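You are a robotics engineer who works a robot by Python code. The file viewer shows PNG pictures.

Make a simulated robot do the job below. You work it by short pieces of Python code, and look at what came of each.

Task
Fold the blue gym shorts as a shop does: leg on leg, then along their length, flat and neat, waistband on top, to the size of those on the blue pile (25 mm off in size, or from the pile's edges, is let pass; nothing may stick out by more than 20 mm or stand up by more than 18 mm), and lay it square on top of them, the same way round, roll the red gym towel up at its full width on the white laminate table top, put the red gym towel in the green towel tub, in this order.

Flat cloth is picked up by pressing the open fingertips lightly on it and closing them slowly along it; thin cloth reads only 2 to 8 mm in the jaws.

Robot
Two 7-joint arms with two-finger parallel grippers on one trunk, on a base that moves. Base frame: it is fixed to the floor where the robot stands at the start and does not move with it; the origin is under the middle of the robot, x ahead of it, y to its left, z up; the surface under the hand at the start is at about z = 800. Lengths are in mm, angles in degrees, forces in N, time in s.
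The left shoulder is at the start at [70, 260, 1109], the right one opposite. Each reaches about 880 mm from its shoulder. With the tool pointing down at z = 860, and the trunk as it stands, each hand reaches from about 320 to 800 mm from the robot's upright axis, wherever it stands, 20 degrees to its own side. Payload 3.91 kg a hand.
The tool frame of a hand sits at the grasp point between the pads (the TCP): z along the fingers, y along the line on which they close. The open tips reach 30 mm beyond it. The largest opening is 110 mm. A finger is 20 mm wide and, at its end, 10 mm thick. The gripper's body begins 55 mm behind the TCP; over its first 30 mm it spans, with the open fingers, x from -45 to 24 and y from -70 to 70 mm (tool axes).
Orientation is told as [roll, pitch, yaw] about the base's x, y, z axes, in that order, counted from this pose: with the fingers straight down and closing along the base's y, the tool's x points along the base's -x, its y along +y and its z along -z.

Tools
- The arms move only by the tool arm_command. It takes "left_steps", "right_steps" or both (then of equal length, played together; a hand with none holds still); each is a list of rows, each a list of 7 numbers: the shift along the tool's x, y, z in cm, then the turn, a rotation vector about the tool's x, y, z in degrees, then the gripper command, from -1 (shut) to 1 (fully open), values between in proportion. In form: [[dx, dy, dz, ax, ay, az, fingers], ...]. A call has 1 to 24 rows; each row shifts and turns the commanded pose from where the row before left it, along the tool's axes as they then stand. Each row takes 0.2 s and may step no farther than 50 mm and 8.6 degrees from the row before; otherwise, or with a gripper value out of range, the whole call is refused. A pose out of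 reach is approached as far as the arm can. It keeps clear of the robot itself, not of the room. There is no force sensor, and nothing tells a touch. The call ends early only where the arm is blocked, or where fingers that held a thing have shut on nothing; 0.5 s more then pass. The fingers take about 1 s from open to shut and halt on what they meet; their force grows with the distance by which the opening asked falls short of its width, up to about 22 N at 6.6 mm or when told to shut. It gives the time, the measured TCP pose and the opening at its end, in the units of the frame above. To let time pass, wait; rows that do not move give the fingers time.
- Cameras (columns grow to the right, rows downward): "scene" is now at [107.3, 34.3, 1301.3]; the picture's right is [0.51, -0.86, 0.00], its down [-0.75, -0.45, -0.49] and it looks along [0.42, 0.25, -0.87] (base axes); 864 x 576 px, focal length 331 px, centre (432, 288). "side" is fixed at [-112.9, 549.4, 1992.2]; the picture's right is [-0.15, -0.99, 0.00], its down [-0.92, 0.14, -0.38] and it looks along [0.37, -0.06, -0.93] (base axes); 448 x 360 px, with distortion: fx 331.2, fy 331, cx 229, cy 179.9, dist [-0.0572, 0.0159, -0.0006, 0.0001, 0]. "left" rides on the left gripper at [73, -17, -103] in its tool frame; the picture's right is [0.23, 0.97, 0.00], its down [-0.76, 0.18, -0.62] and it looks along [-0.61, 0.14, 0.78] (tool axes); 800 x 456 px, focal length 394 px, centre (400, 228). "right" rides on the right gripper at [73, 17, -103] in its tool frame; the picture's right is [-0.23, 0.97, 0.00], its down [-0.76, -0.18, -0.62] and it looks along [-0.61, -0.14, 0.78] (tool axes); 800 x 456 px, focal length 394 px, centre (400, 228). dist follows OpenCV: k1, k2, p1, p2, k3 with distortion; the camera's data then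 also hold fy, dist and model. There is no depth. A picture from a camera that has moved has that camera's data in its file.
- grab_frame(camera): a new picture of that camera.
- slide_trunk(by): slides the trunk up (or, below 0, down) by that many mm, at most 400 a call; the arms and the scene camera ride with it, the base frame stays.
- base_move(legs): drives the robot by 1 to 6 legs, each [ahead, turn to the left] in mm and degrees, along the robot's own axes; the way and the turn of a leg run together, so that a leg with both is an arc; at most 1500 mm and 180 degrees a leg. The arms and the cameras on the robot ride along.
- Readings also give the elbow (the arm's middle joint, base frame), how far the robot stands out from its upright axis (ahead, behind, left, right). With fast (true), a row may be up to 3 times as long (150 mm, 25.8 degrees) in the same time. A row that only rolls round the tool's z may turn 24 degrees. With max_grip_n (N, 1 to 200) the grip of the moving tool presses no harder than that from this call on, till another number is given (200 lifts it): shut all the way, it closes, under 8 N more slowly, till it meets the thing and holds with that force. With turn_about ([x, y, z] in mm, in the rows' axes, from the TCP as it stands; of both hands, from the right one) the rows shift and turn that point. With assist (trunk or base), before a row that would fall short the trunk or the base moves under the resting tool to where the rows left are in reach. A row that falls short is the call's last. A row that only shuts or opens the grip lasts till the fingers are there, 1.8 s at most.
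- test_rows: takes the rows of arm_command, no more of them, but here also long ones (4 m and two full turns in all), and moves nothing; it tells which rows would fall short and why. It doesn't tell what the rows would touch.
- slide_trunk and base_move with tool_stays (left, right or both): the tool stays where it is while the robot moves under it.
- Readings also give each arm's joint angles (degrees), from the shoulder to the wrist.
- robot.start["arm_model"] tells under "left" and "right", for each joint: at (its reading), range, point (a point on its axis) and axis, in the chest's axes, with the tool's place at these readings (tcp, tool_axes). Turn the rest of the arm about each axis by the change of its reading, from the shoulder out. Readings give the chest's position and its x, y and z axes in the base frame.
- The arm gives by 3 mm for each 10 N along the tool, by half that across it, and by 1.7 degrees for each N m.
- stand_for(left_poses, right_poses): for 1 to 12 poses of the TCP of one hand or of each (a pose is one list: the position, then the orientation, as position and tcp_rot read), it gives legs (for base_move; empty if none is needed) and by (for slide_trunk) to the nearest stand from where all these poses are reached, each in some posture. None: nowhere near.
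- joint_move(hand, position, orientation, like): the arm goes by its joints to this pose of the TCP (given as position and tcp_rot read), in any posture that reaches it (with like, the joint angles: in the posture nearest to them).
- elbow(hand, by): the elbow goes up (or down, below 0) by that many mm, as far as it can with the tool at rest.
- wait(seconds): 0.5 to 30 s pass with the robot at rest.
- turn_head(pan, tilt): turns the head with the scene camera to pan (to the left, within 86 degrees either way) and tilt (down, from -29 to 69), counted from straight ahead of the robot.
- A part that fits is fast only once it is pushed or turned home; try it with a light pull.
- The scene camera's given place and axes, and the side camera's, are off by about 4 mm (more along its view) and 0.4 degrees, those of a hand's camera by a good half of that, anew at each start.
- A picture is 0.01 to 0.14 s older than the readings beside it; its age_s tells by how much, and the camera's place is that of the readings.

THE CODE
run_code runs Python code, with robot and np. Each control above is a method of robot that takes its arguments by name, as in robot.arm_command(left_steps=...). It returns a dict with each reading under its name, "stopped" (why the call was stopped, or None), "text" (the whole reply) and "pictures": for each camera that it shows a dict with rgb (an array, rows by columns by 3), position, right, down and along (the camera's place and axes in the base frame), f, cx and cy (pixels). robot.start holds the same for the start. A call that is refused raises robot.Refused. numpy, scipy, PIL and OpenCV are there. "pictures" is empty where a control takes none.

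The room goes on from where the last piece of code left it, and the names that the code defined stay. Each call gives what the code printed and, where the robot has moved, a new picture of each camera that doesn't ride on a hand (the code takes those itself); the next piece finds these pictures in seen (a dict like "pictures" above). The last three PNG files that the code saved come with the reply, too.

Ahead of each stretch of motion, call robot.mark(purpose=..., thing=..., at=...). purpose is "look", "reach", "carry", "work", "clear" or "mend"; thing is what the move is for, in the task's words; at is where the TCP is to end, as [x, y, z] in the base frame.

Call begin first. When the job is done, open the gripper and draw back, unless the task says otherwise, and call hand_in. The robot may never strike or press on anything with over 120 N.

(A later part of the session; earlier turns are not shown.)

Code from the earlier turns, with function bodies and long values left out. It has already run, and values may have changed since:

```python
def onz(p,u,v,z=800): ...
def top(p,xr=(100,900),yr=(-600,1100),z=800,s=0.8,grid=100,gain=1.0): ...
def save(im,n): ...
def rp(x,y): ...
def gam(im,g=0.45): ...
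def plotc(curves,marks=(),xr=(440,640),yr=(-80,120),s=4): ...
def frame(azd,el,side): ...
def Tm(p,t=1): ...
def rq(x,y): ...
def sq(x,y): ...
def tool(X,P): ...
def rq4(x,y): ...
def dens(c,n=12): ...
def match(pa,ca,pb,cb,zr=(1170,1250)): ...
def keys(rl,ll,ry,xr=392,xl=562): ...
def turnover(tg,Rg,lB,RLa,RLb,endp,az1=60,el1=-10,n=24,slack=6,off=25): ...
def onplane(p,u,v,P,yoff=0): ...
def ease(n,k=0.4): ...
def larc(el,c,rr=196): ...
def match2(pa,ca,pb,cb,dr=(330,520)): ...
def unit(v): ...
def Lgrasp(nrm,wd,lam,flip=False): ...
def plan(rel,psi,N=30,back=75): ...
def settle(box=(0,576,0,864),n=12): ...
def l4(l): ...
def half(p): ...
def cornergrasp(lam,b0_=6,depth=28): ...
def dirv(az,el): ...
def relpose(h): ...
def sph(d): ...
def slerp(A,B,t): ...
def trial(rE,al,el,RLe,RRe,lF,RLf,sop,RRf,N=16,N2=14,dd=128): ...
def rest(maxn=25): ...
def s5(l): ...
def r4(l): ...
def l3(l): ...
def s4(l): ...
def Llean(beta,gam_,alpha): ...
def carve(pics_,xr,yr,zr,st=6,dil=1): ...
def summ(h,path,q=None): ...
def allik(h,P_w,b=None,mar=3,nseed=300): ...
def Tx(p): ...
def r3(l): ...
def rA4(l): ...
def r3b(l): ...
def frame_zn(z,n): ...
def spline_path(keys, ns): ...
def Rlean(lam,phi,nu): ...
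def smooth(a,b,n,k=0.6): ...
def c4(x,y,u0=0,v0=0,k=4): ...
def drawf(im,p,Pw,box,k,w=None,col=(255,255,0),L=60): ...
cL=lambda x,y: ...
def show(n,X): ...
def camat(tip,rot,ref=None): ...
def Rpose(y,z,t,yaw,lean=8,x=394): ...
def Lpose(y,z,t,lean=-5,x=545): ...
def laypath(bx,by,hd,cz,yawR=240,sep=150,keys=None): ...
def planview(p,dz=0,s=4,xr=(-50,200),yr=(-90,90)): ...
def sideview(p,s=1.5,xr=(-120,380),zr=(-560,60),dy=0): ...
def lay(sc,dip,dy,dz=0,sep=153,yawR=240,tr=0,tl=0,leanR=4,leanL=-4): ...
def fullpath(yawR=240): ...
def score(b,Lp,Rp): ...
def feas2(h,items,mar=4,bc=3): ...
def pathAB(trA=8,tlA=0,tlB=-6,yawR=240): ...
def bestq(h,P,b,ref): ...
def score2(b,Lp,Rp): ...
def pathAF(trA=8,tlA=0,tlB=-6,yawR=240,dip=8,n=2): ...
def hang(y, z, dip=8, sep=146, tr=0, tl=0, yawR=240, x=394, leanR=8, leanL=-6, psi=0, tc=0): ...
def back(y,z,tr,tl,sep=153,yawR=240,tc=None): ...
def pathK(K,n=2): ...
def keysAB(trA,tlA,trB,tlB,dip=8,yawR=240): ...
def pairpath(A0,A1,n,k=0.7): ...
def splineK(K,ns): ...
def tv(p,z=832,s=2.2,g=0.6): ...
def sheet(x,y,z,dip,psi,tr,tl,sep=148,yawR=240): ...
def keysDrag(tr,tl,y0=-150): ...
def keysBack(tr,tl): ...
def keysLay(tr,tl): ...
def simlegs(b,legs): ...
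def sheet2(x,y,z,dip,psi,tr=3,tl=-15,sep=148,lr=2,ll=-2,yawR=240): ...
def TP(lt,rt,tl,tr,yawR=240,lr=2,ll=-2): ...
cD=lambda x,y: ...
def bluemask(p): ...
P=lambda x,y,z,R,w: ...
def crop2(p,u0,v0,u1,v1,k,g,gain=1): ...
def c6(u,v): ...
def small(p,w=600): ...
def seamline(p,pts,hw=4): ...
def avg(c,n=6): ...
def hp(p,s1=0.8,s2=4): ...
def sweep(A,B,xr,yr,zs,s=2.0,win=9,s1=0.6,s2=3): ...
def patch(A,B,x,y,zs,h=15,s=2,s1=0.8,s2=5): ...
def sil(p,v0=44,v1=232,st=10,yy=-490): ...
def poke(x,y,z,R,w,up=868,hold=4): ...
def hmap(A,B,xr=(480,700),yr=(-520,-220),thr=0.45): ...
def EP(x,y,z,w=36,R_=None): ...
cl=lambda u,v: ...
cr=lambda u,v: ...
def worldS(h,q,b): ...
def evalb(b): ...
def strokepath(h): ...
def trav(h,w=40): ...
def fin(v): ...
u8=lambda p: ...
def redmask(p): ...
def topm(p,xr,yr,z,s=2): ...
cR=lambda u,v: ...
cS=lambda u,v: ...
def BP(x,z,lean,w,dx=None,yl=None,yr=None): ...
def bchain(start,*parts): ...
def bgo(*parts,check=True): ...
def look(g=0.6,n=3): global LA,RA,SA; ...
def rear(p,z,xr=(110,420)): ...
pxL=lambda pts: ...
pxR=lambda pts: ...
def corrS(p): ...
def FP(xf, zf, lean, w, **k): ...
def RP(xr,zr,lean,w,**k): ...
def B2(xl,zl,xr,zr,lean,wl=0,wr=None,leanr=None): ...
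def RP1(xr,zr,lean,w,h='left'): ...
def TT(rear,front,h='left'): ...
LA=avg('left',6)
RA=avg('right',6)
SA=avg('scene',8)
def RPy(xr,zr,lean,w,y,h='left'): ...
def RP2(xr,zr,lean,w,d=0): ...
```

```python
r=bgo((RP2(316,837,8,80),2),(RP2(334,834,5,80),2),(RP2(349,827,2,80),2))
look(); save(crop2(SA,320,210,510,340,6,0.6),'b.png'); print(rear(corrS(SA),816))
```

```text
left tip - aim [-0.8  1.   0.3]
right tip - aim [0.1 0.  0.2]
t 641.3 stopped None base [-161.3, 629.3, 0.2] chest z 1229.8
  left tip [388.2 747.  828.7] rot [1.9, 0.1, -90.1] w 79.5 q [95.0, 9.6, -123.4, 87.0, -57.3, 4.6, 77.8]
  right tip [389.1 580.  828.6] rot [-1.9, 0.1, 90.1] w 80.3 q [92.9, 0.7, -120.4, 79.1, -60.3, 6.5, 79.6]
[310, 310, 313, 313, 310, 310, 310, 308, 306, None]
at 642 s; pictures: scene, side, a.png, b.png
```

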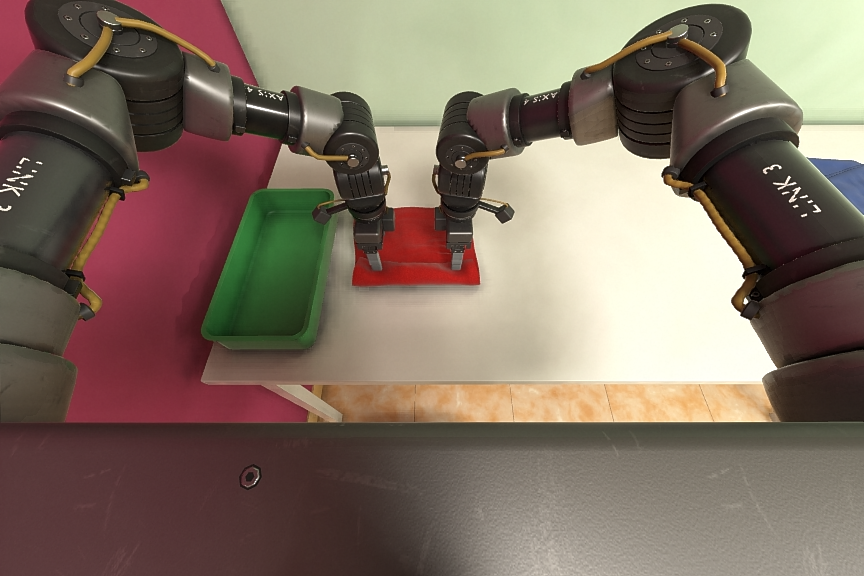

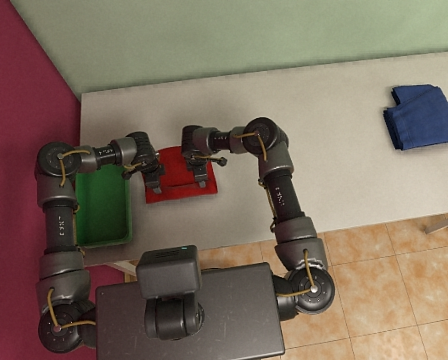

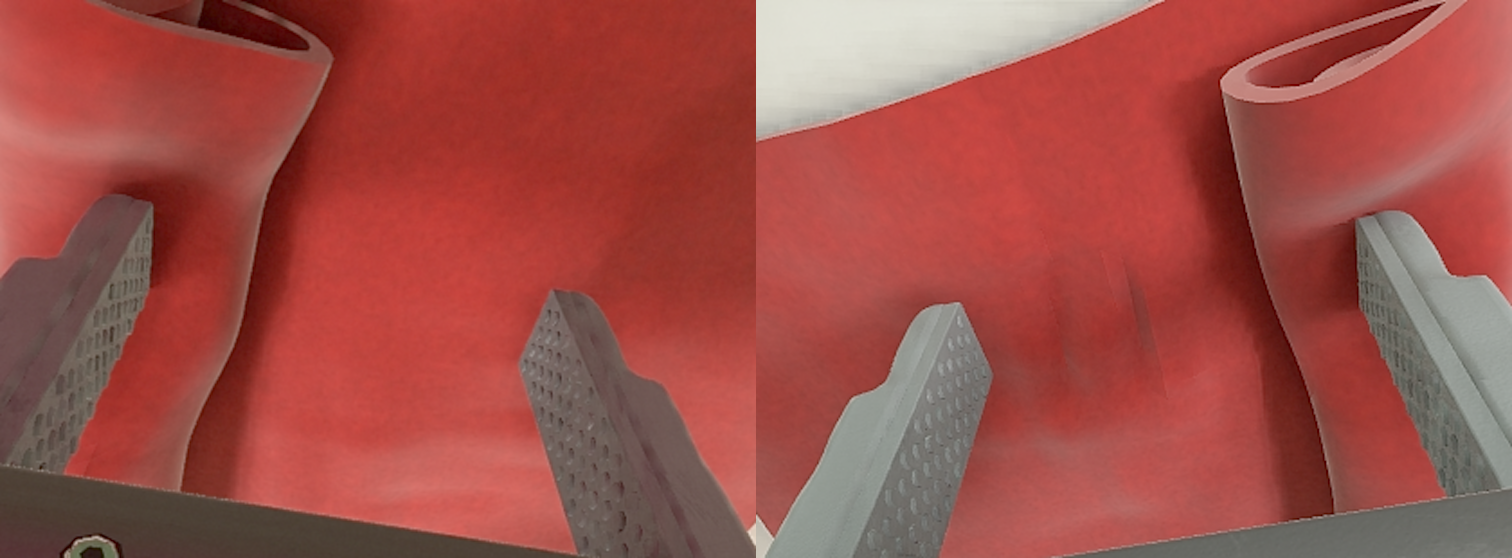

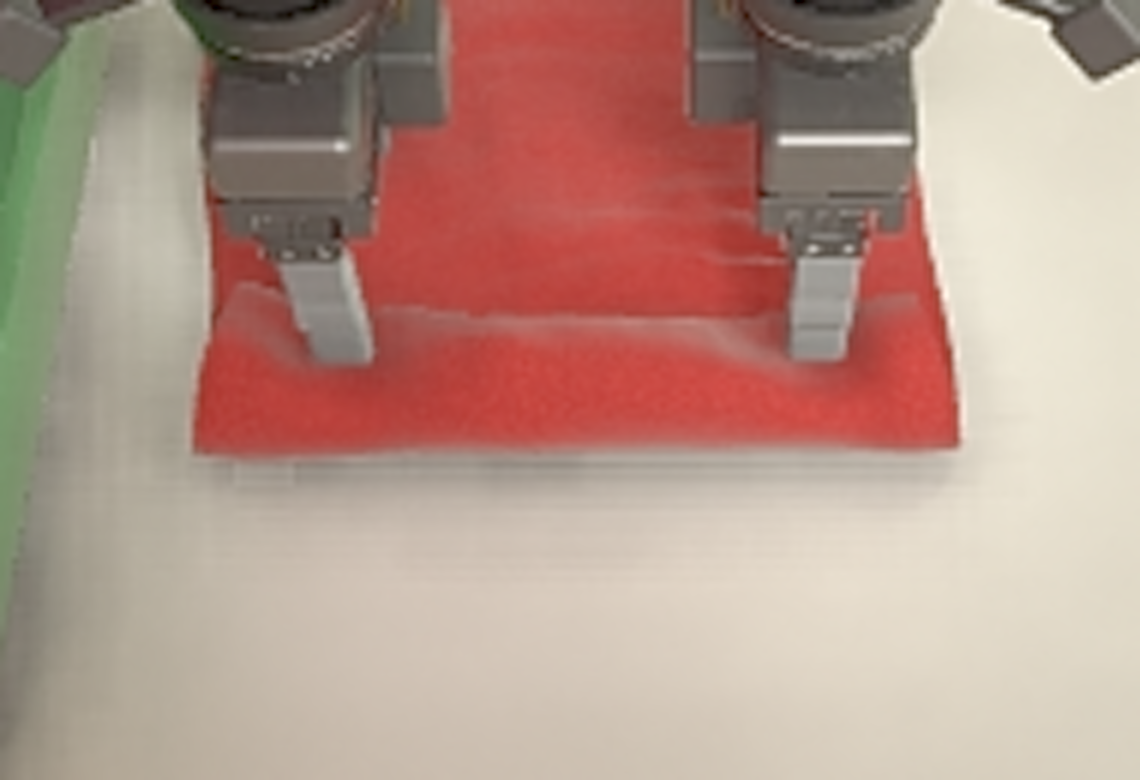

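```python
r=bgo((RP2(346,850,4,80),1),(RP2(325,862,7,80),1),(RP2(296,852,10,84),2))
look(); save(gam(top(corrS(SA),xr=(260,600),yr=(490,850),z=815,s=3,grid=20),0.6),'b.png'); print(rear(corrS(SA),816))
```

```text
left tip - aim [ 0.6  1.1 -0.3]
right tip - aim [ 1.  -0.6 -0.8]
t 643.0 stopped None base [-161.3, 629.3, 0.2] chest z 1228.6
  left tip [338.  747.1 859. ] rot [9.8, 0.0, -90.1] w 83.5 q [99.4, 12.6, -121.9, 108.8, -59.5, -10.3, 93.5]
  right tip [338.4 579.4 858.4] rot [-9.9, 0.0, 90.0] w 84.2 q [97.3, 3.5, -118.1, 101.7, -62.7, -8.0, 96.9]
[305, None, 302, 300, 300, 298, 302, 328, 303, None]
at 643 s; pictures: scene, side, a.png, b.png
```

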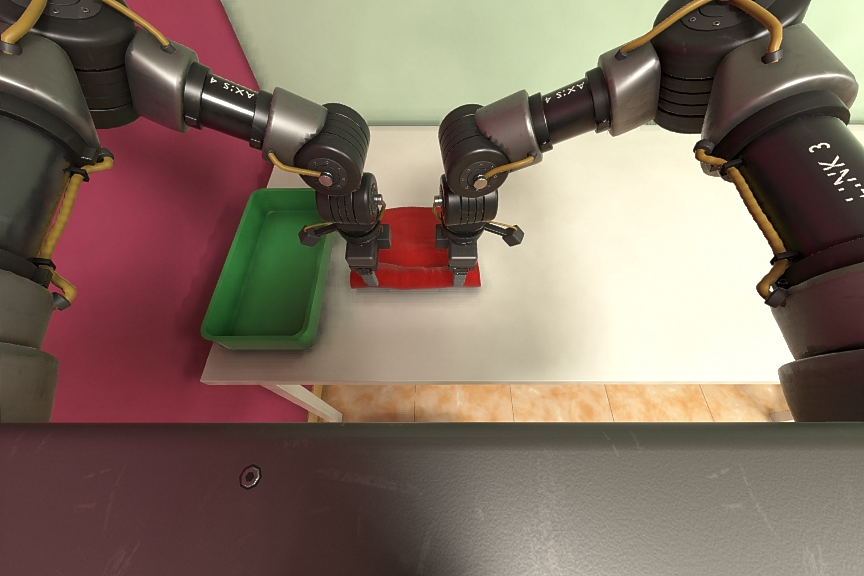

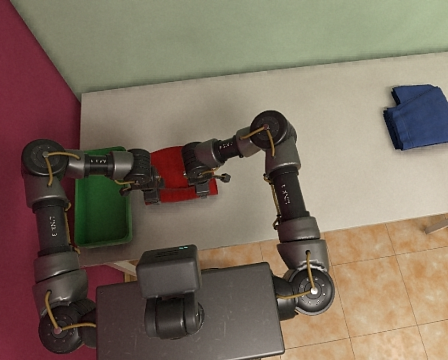

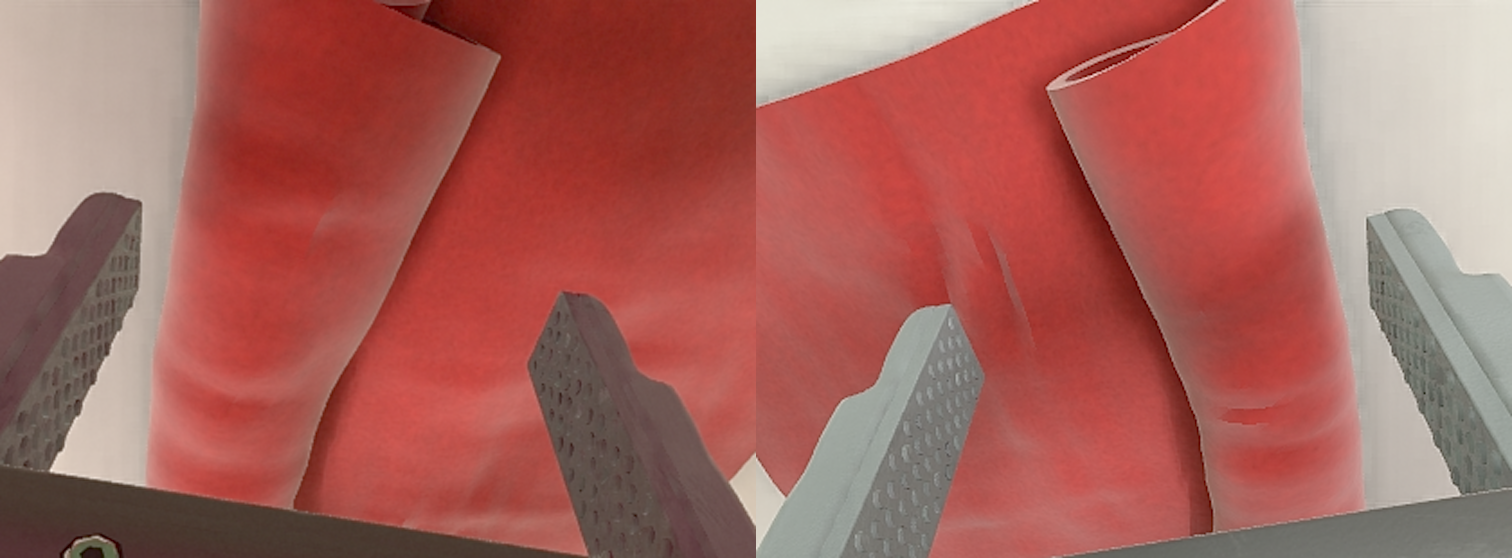

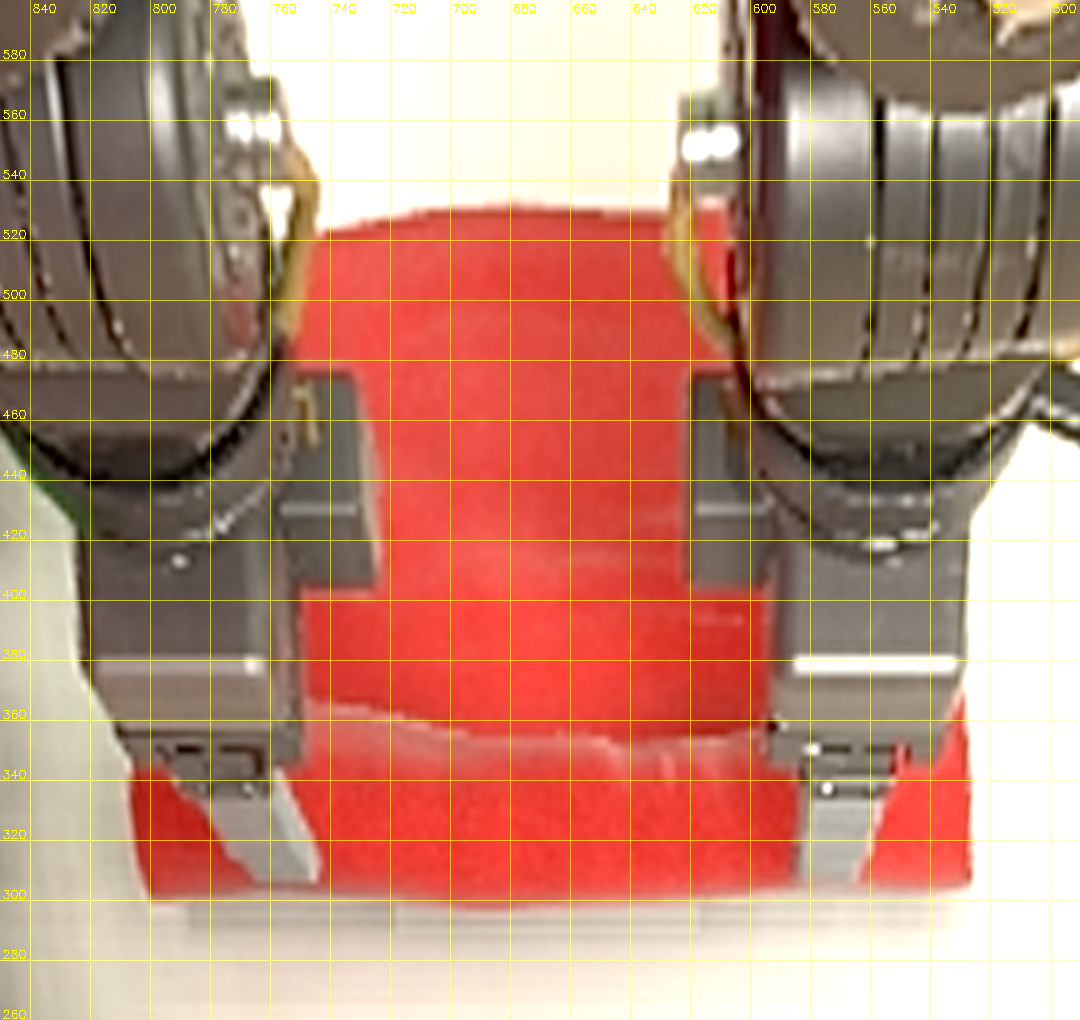

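```python
print('R',[onz(RA,u,v,818).round(0) for u,v in pxR([(1298,30),(1315,200),(1047,90),(1140,280),(1200,430)])])
print('L',[onz(LA,u,v,818).round(0) for u,v in pxL([(200,40),(175,220),(498,57),(400,270),(320,420)])])
YL,YR=772,558
r=bgo((RP2(286,838,11,100),2),(RP2(287,815,11,100),1),(RP2(291,802.8,12,100),1))
look()
```

```text
R [array([305., 543., 818.]), array([305., 581., 818.]), array([363., 544., 818.]), array([353., 596., 818.]), array([347., 652., 818.])]
L [array([302., 781., 818.]), array([299., 739., 818.]), array([368., 790., 818.]), array([360., 733., 818.]), array([348., 677., 818.])]
left tip - aim [-0.3  0.7 -0.3]
right tip - aim [ 0.6 -0.7 -0.5]
t 644.3 stopped None base [-161.3, 629.3, 0.2] chest z 1229.9
  left tip [339.6 772.7 812.9] rot [12.0, -0.1, -90.0] w 99.5 q [93.6, 15.5, -124.8, 107.2, -56.2, -18.1, 88.7]
  right tip [340.5 557.3 812.7] rot [-11.9, 0.1, 90.0] w 100.2 q [92.4, 5.3, -122.2, 100.7, -59.0, -15.1, 93.9]
at 644 s; pictures: scene, side, a.png
```

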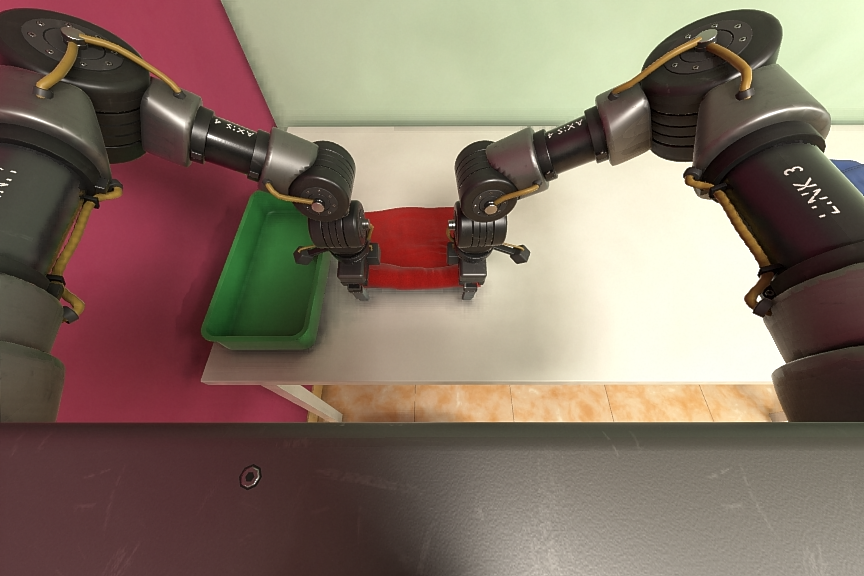

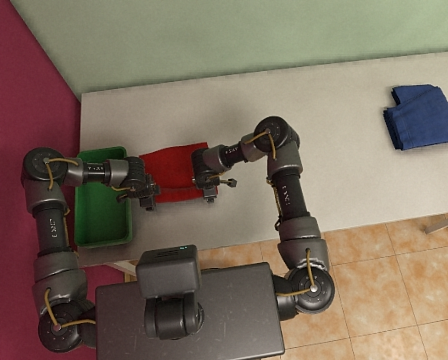

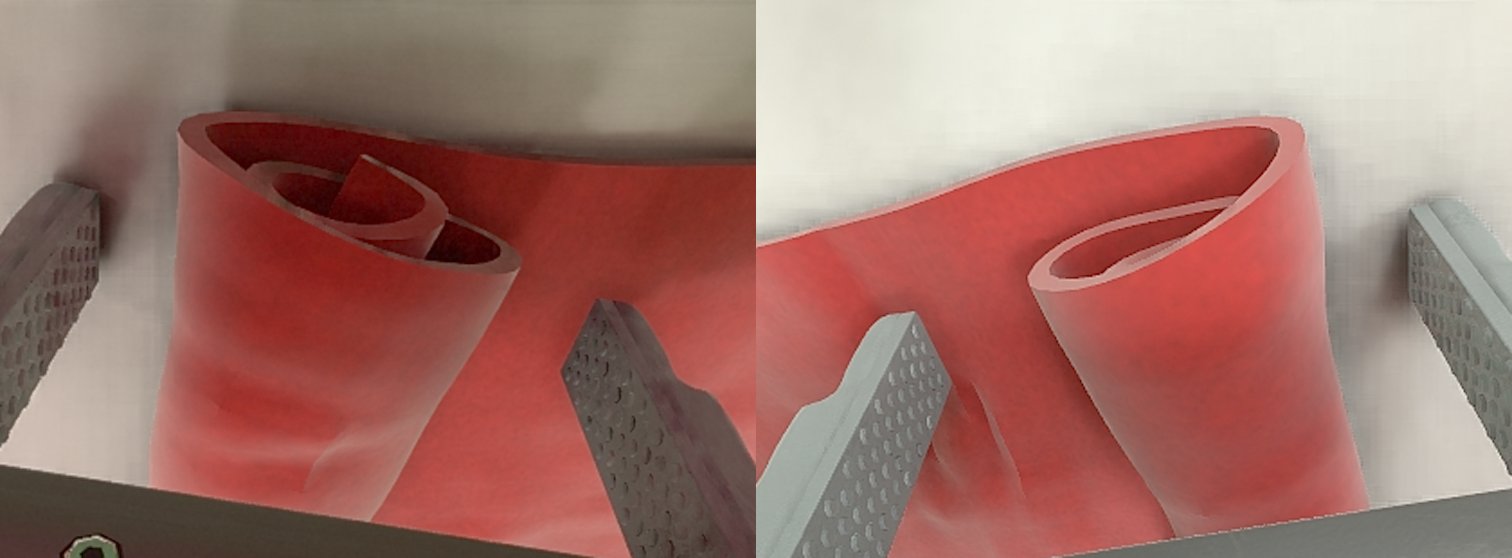

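```python
r=bgo((RP2(307,802.8,13,100,-3),2),(RP2(314,807,13,100,-3),1),(RP2(321,818,13,100,-2),2),(RP2(332,828,12,100,-1),2),(RP2(347,833,10,100),2),(RP2(366,832,8,100),2))
look(); save(crop2(SA,320,200,510,330,6,0.6),'b.png'); print(rear(corrS(SA),816))
```

```text
left tip - aim [-0.5  0.8 -0.2]
right tip - aim [ 0.2  0.2 -0.8]
t 647.0 stopped None base [-161.3, 629.3, 0.2] chest z 1229.3
  left tip [415.  772.8 838.8] rot [8.1, 0.0, -90.1] w 99.5 q [96.2, 13.5, -123.7, 89.2, -55.8, -1.4, 75.8]
  right tip [415.7 558.2 838.2] rot [-8.0, 0.1, 90.2] w 100.2 q [94.3, 4.0, -120.7, 82.1, -58.9, 0.4, 79.0]
[343, 346, 344, 343, 343, 343, 344, 346, 346, None]
at 647 s; pictures: scene, side, a.png, b.png
```

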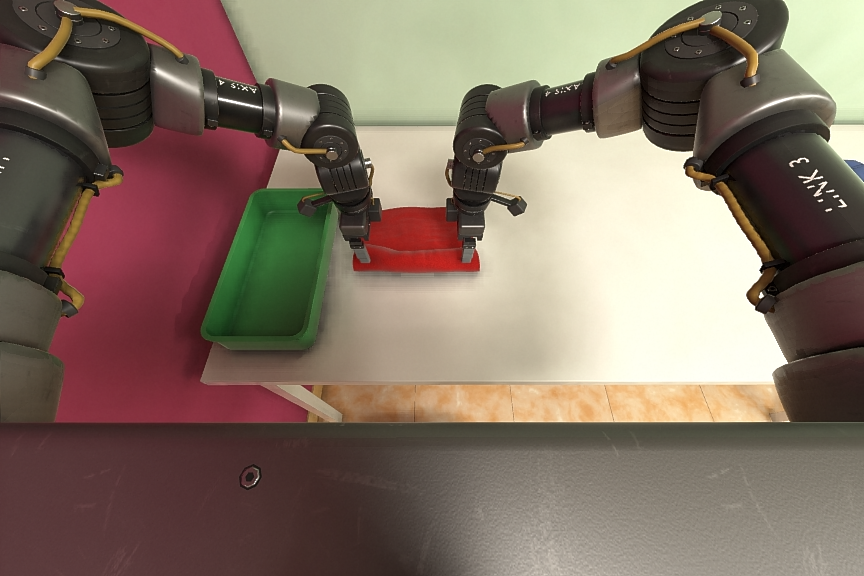

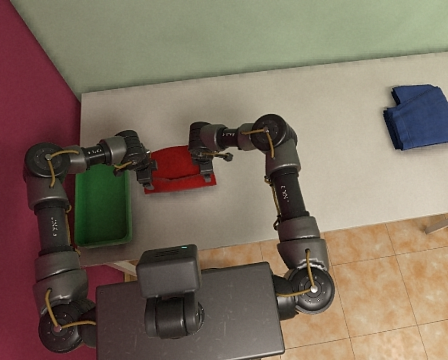

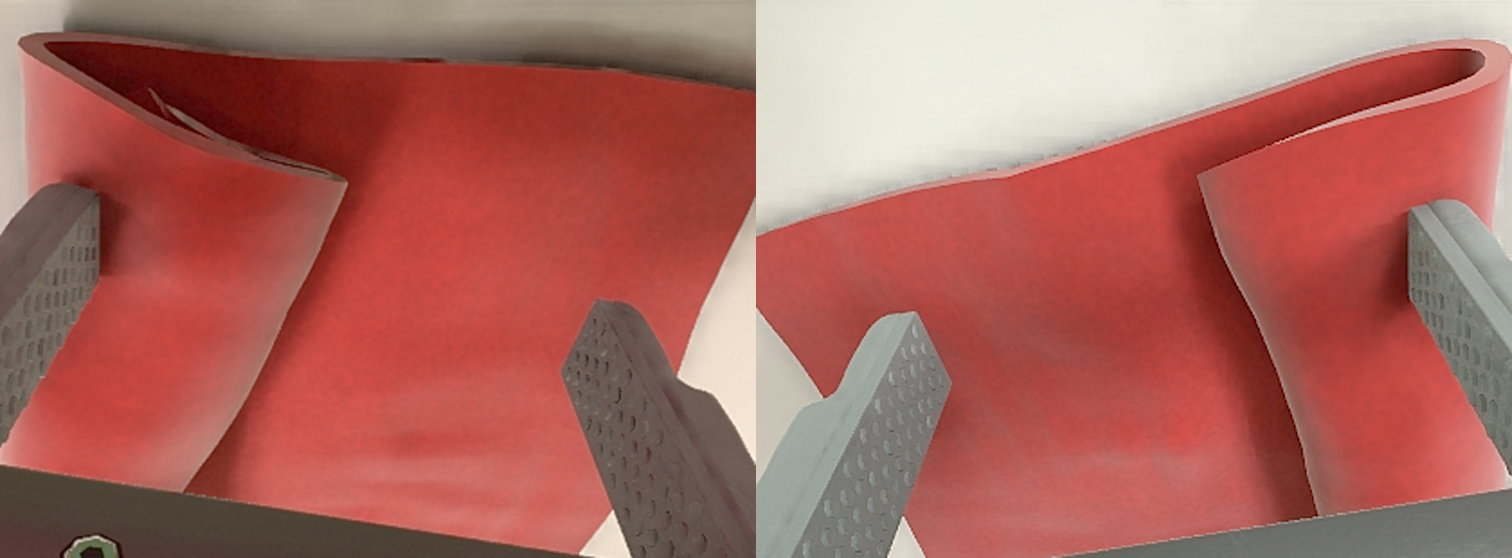

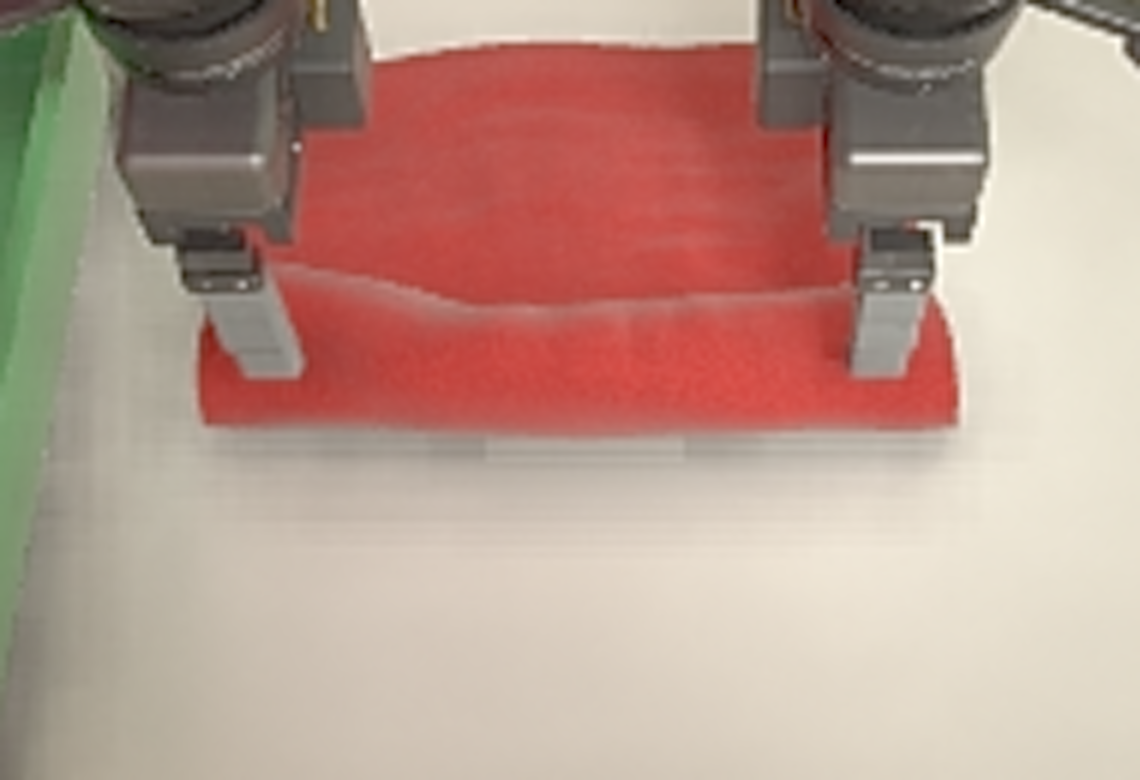

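```python
import inspect,time
look()
```

```text
at 647 s; pictures: a.png
```

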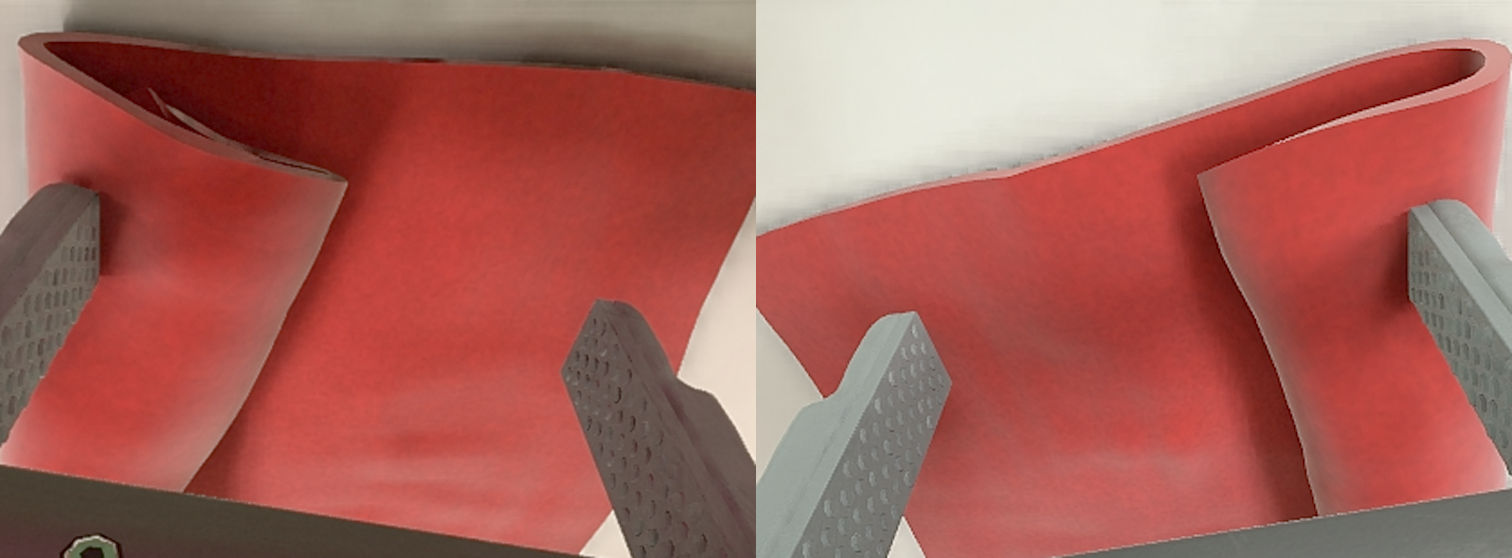

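```python
save(gam(SA['rgb'],0.7),'b.png')
save(top(corrS(SA),(200,640),(440,1080),815,2,50),'c.png')
```

```text
at 647 s; pictures: b.png, c.png
```

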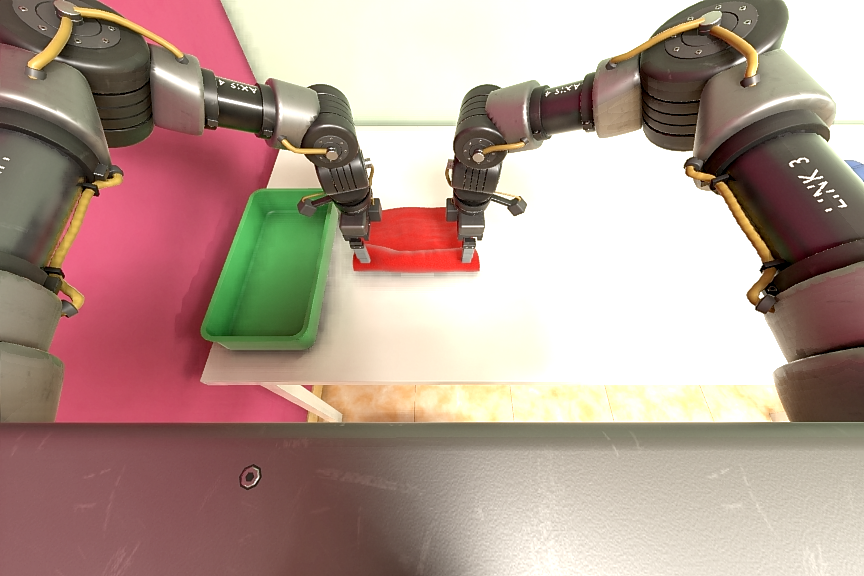

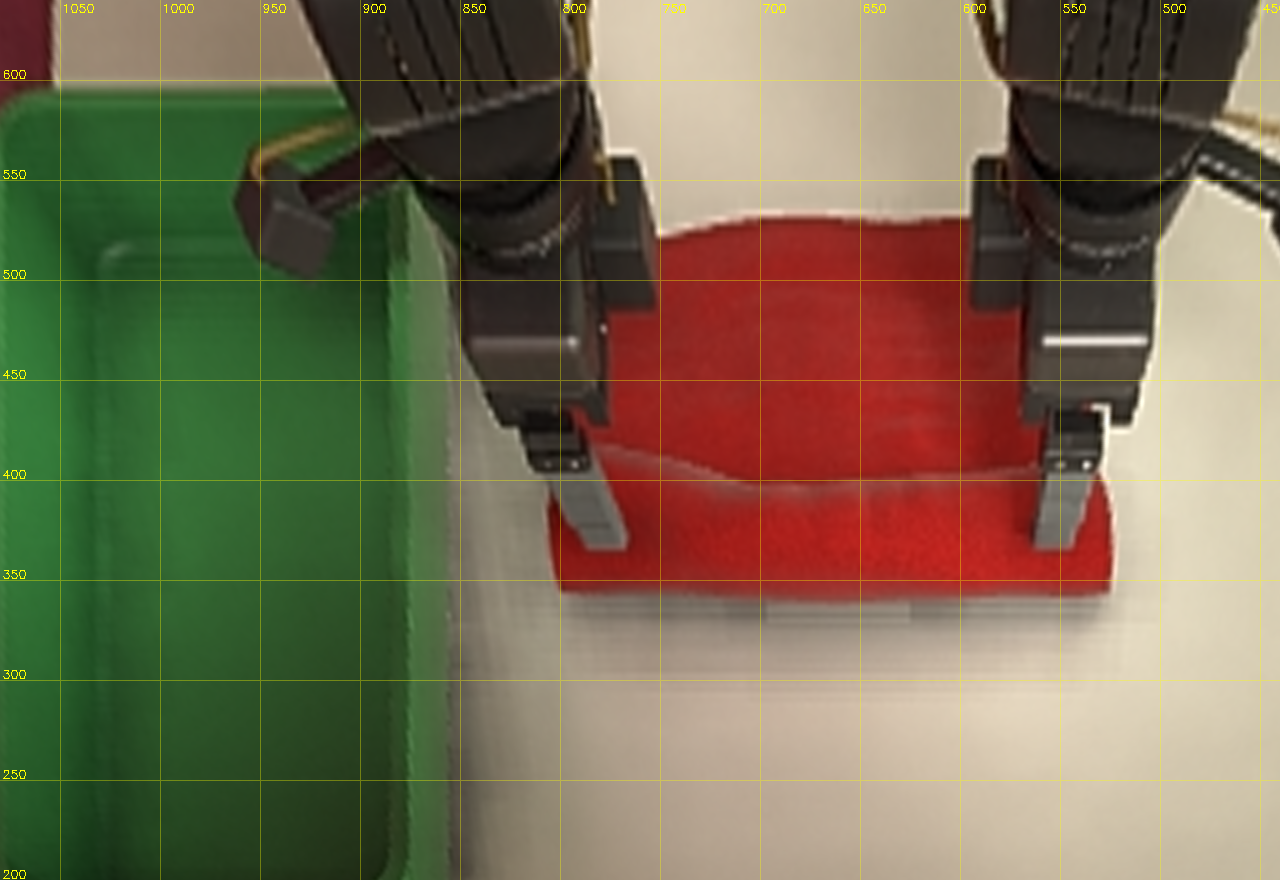

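```python
robot.mark(purpose='work',thing='red gym towel',at=[462,665,856])
bgo((RP2(385,829,5,100),2),(RP2(404,826,3,100),2))
look(); print(rear(corrS(SA),818,(110,520)))
save(top(corrS(SA),(250,640),(440,900),815,2,50),'c.png')
```

```text
left tip - aim [-0.5  0.5  0.1]
right tip - aim [ 0.2 -0.3 -0.3]
t 648.3 stopped None base [-161.3, 629.3, 0.2] chest z 1229.3
  left tip [453.4 772.5 828.7] rot [2.9, -0.2, -90.0] w 99.5 q [93.6, 8.5, -125.1, 71.0, -56.5, 11.6, 65.7]
  right tip [454.2 557.7 828.3] rot [-2.8, 0.1, 90.2] w 100.3 q [91.7, -1.1, -123.5, 62.4, -59.3, 13.8, 67.4]
[368, 368, 368, 368, 371, 371, 368, 368, 368, None]
at 648 s; pictures: scene, side, a.png, c.png
```

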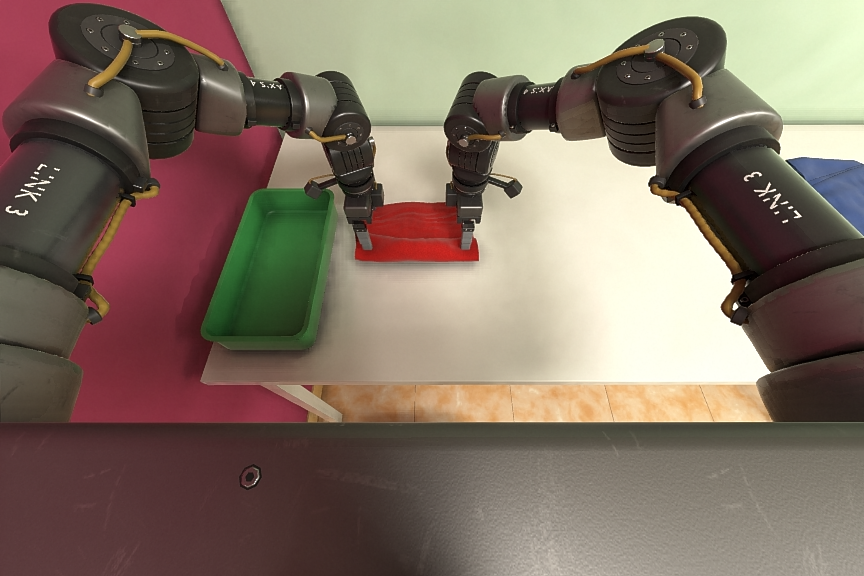

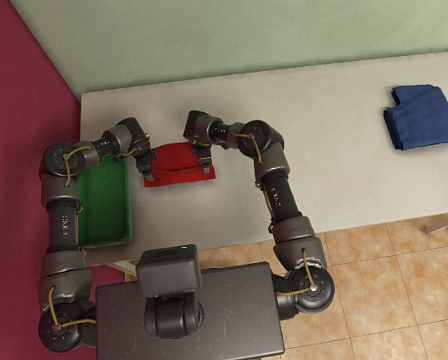

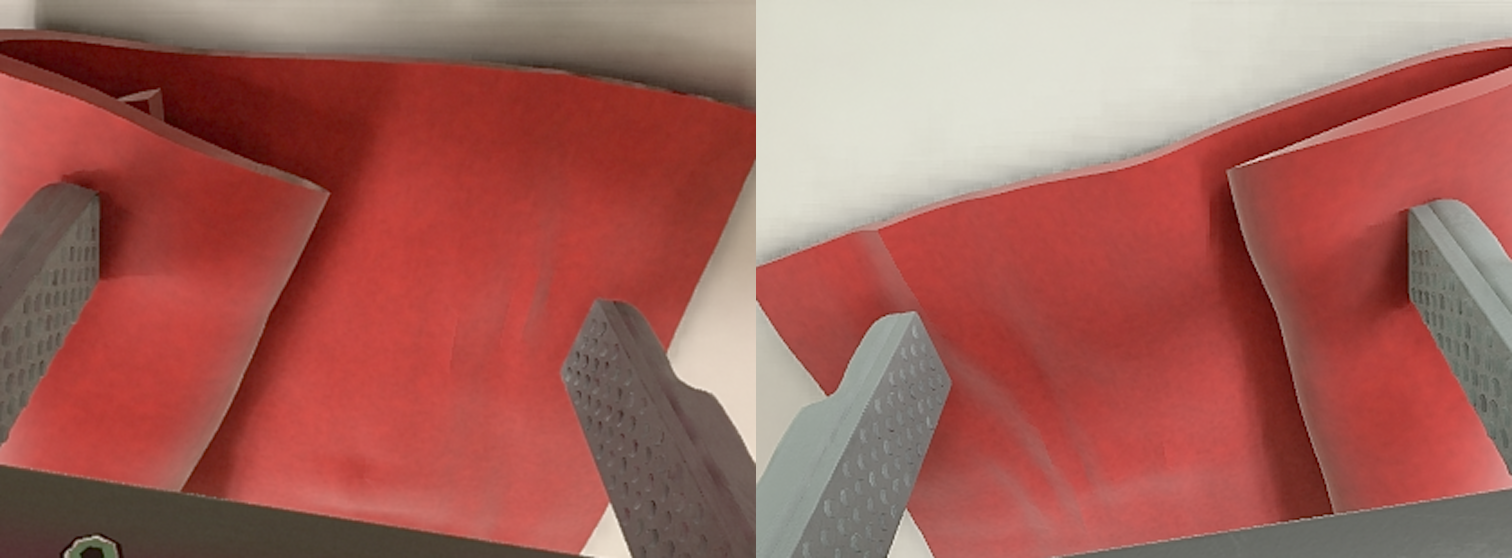

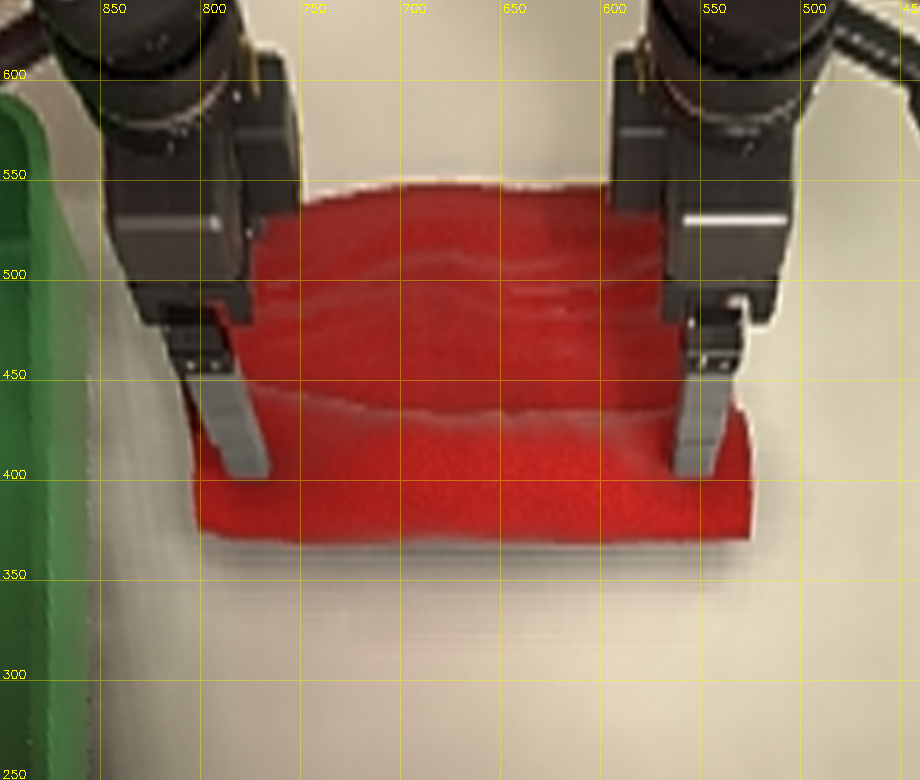

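```python
robot.mark(purpose='work',thing='red gym towel',at=[482,665,856])
bgo((RP2(420,824,3,100),2),(RP2(434,821,3,100),2))
look(); print(rear(corrS(SA),818,(110,520)))
save(top(corrS(SA),(250,640),(440,900),815,2,50),'c.png')
```

```text
left tip - aim [-1.5  0.3  0.8]
right tip - aim [-0.3 -0.3  0.9]
t 649.6 stopped None base [-161.3, 629.3, 0.2] chest z 1229.4
  left tip [482.5 772.3 824.4] rot [2.8, -0.2, -90.0] w 99.7 q [91.9, 4.8, -127.1, 59.5, -56.2, 17.2, 60.3]
  right tip [483.6 557.7 824.5] rot [-2.7, 0.0, 90.2] w 100.5 q [89.8, -5.6, -127.1, 48.9, -58.8, 20.8, 61.2]
[398, 396, 396, 398, 398, 398, 396, 396, 396, None]
at 650 s; pictures: scene, side, a.png, c.png
```

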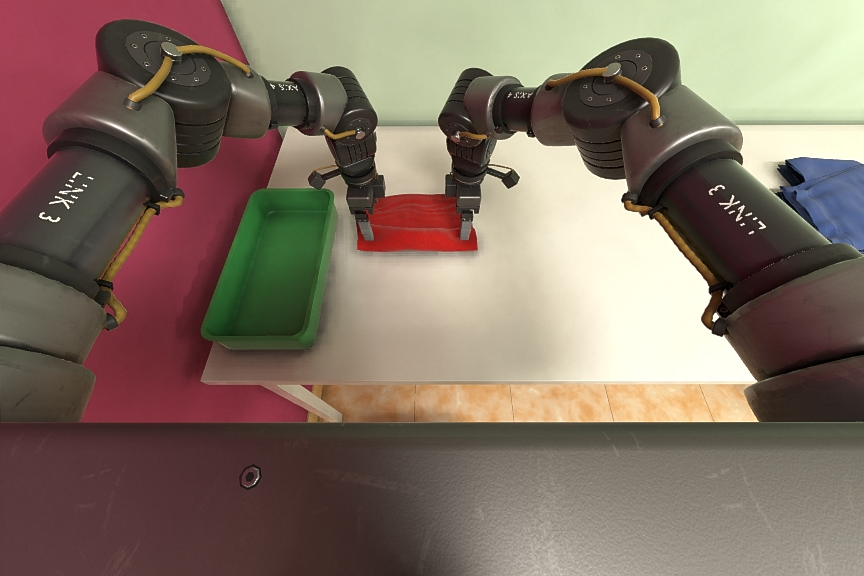

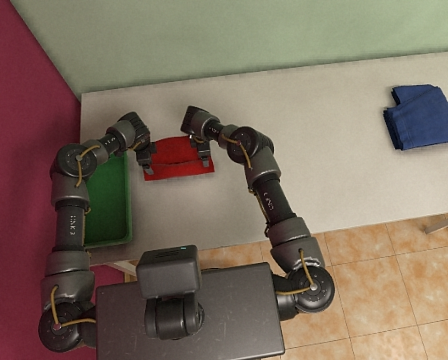

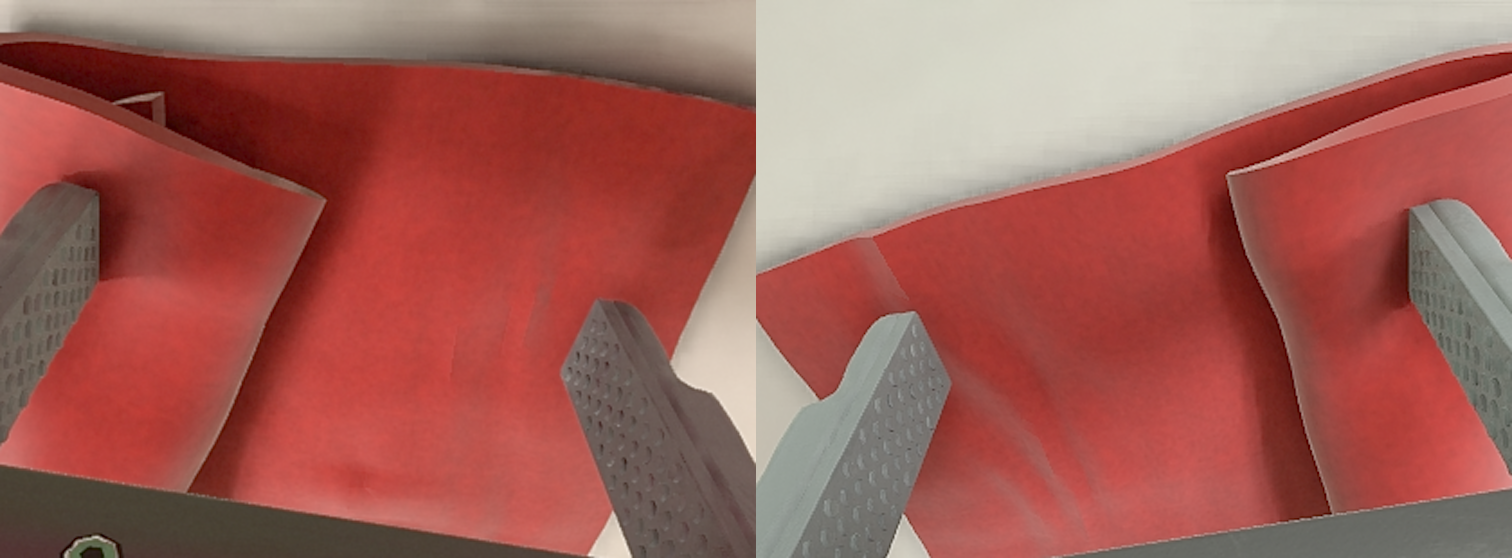

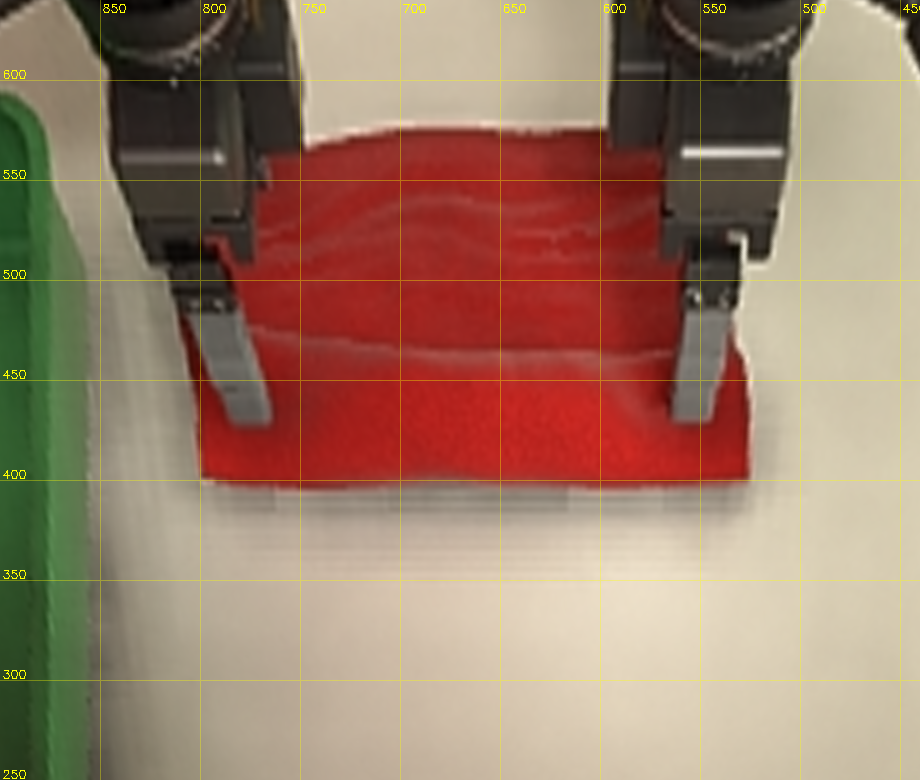

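```python
robot.mark(purpose='reach',thing='red gym towel',at=[422,665,895])
bgo((RP2(433,846,4,100),2),(RP2(412,862,8,100),1),(RP2(380,858,12,100),2))
look(); print(rear(corrS(SA),818,(110,520)))
save(top(corrS(SA),(250,640),(440,900),815,2,50),'c.png')
```

```text
left tip - aim [ 0.1  0.8 -0.2]
right tip - aim [ 1.   0.  -0.9]
t 651.3 stopped None base [-161.3, 629.3, 0.2] chest z 1232.0
  left tip [429.  772.8 868.2] rot [11.9, 0.0, -89.9] w 99.5 q [98.0, 14.8, -120.9, 91.2, -58.3, -4.5, 76.4]
  right tip [429.9 558.  867.5] rot [-11.8, 0.2, 90.1] w 100.2 q [96.3, 5.1, -118.3, 84.0, -61.0, -2.6, 79.5]
[360, 357, 357, 354, 352, 352, 352, 357, 357, None]
at 651 s; pictures: scene, side, a.png, c.png
```

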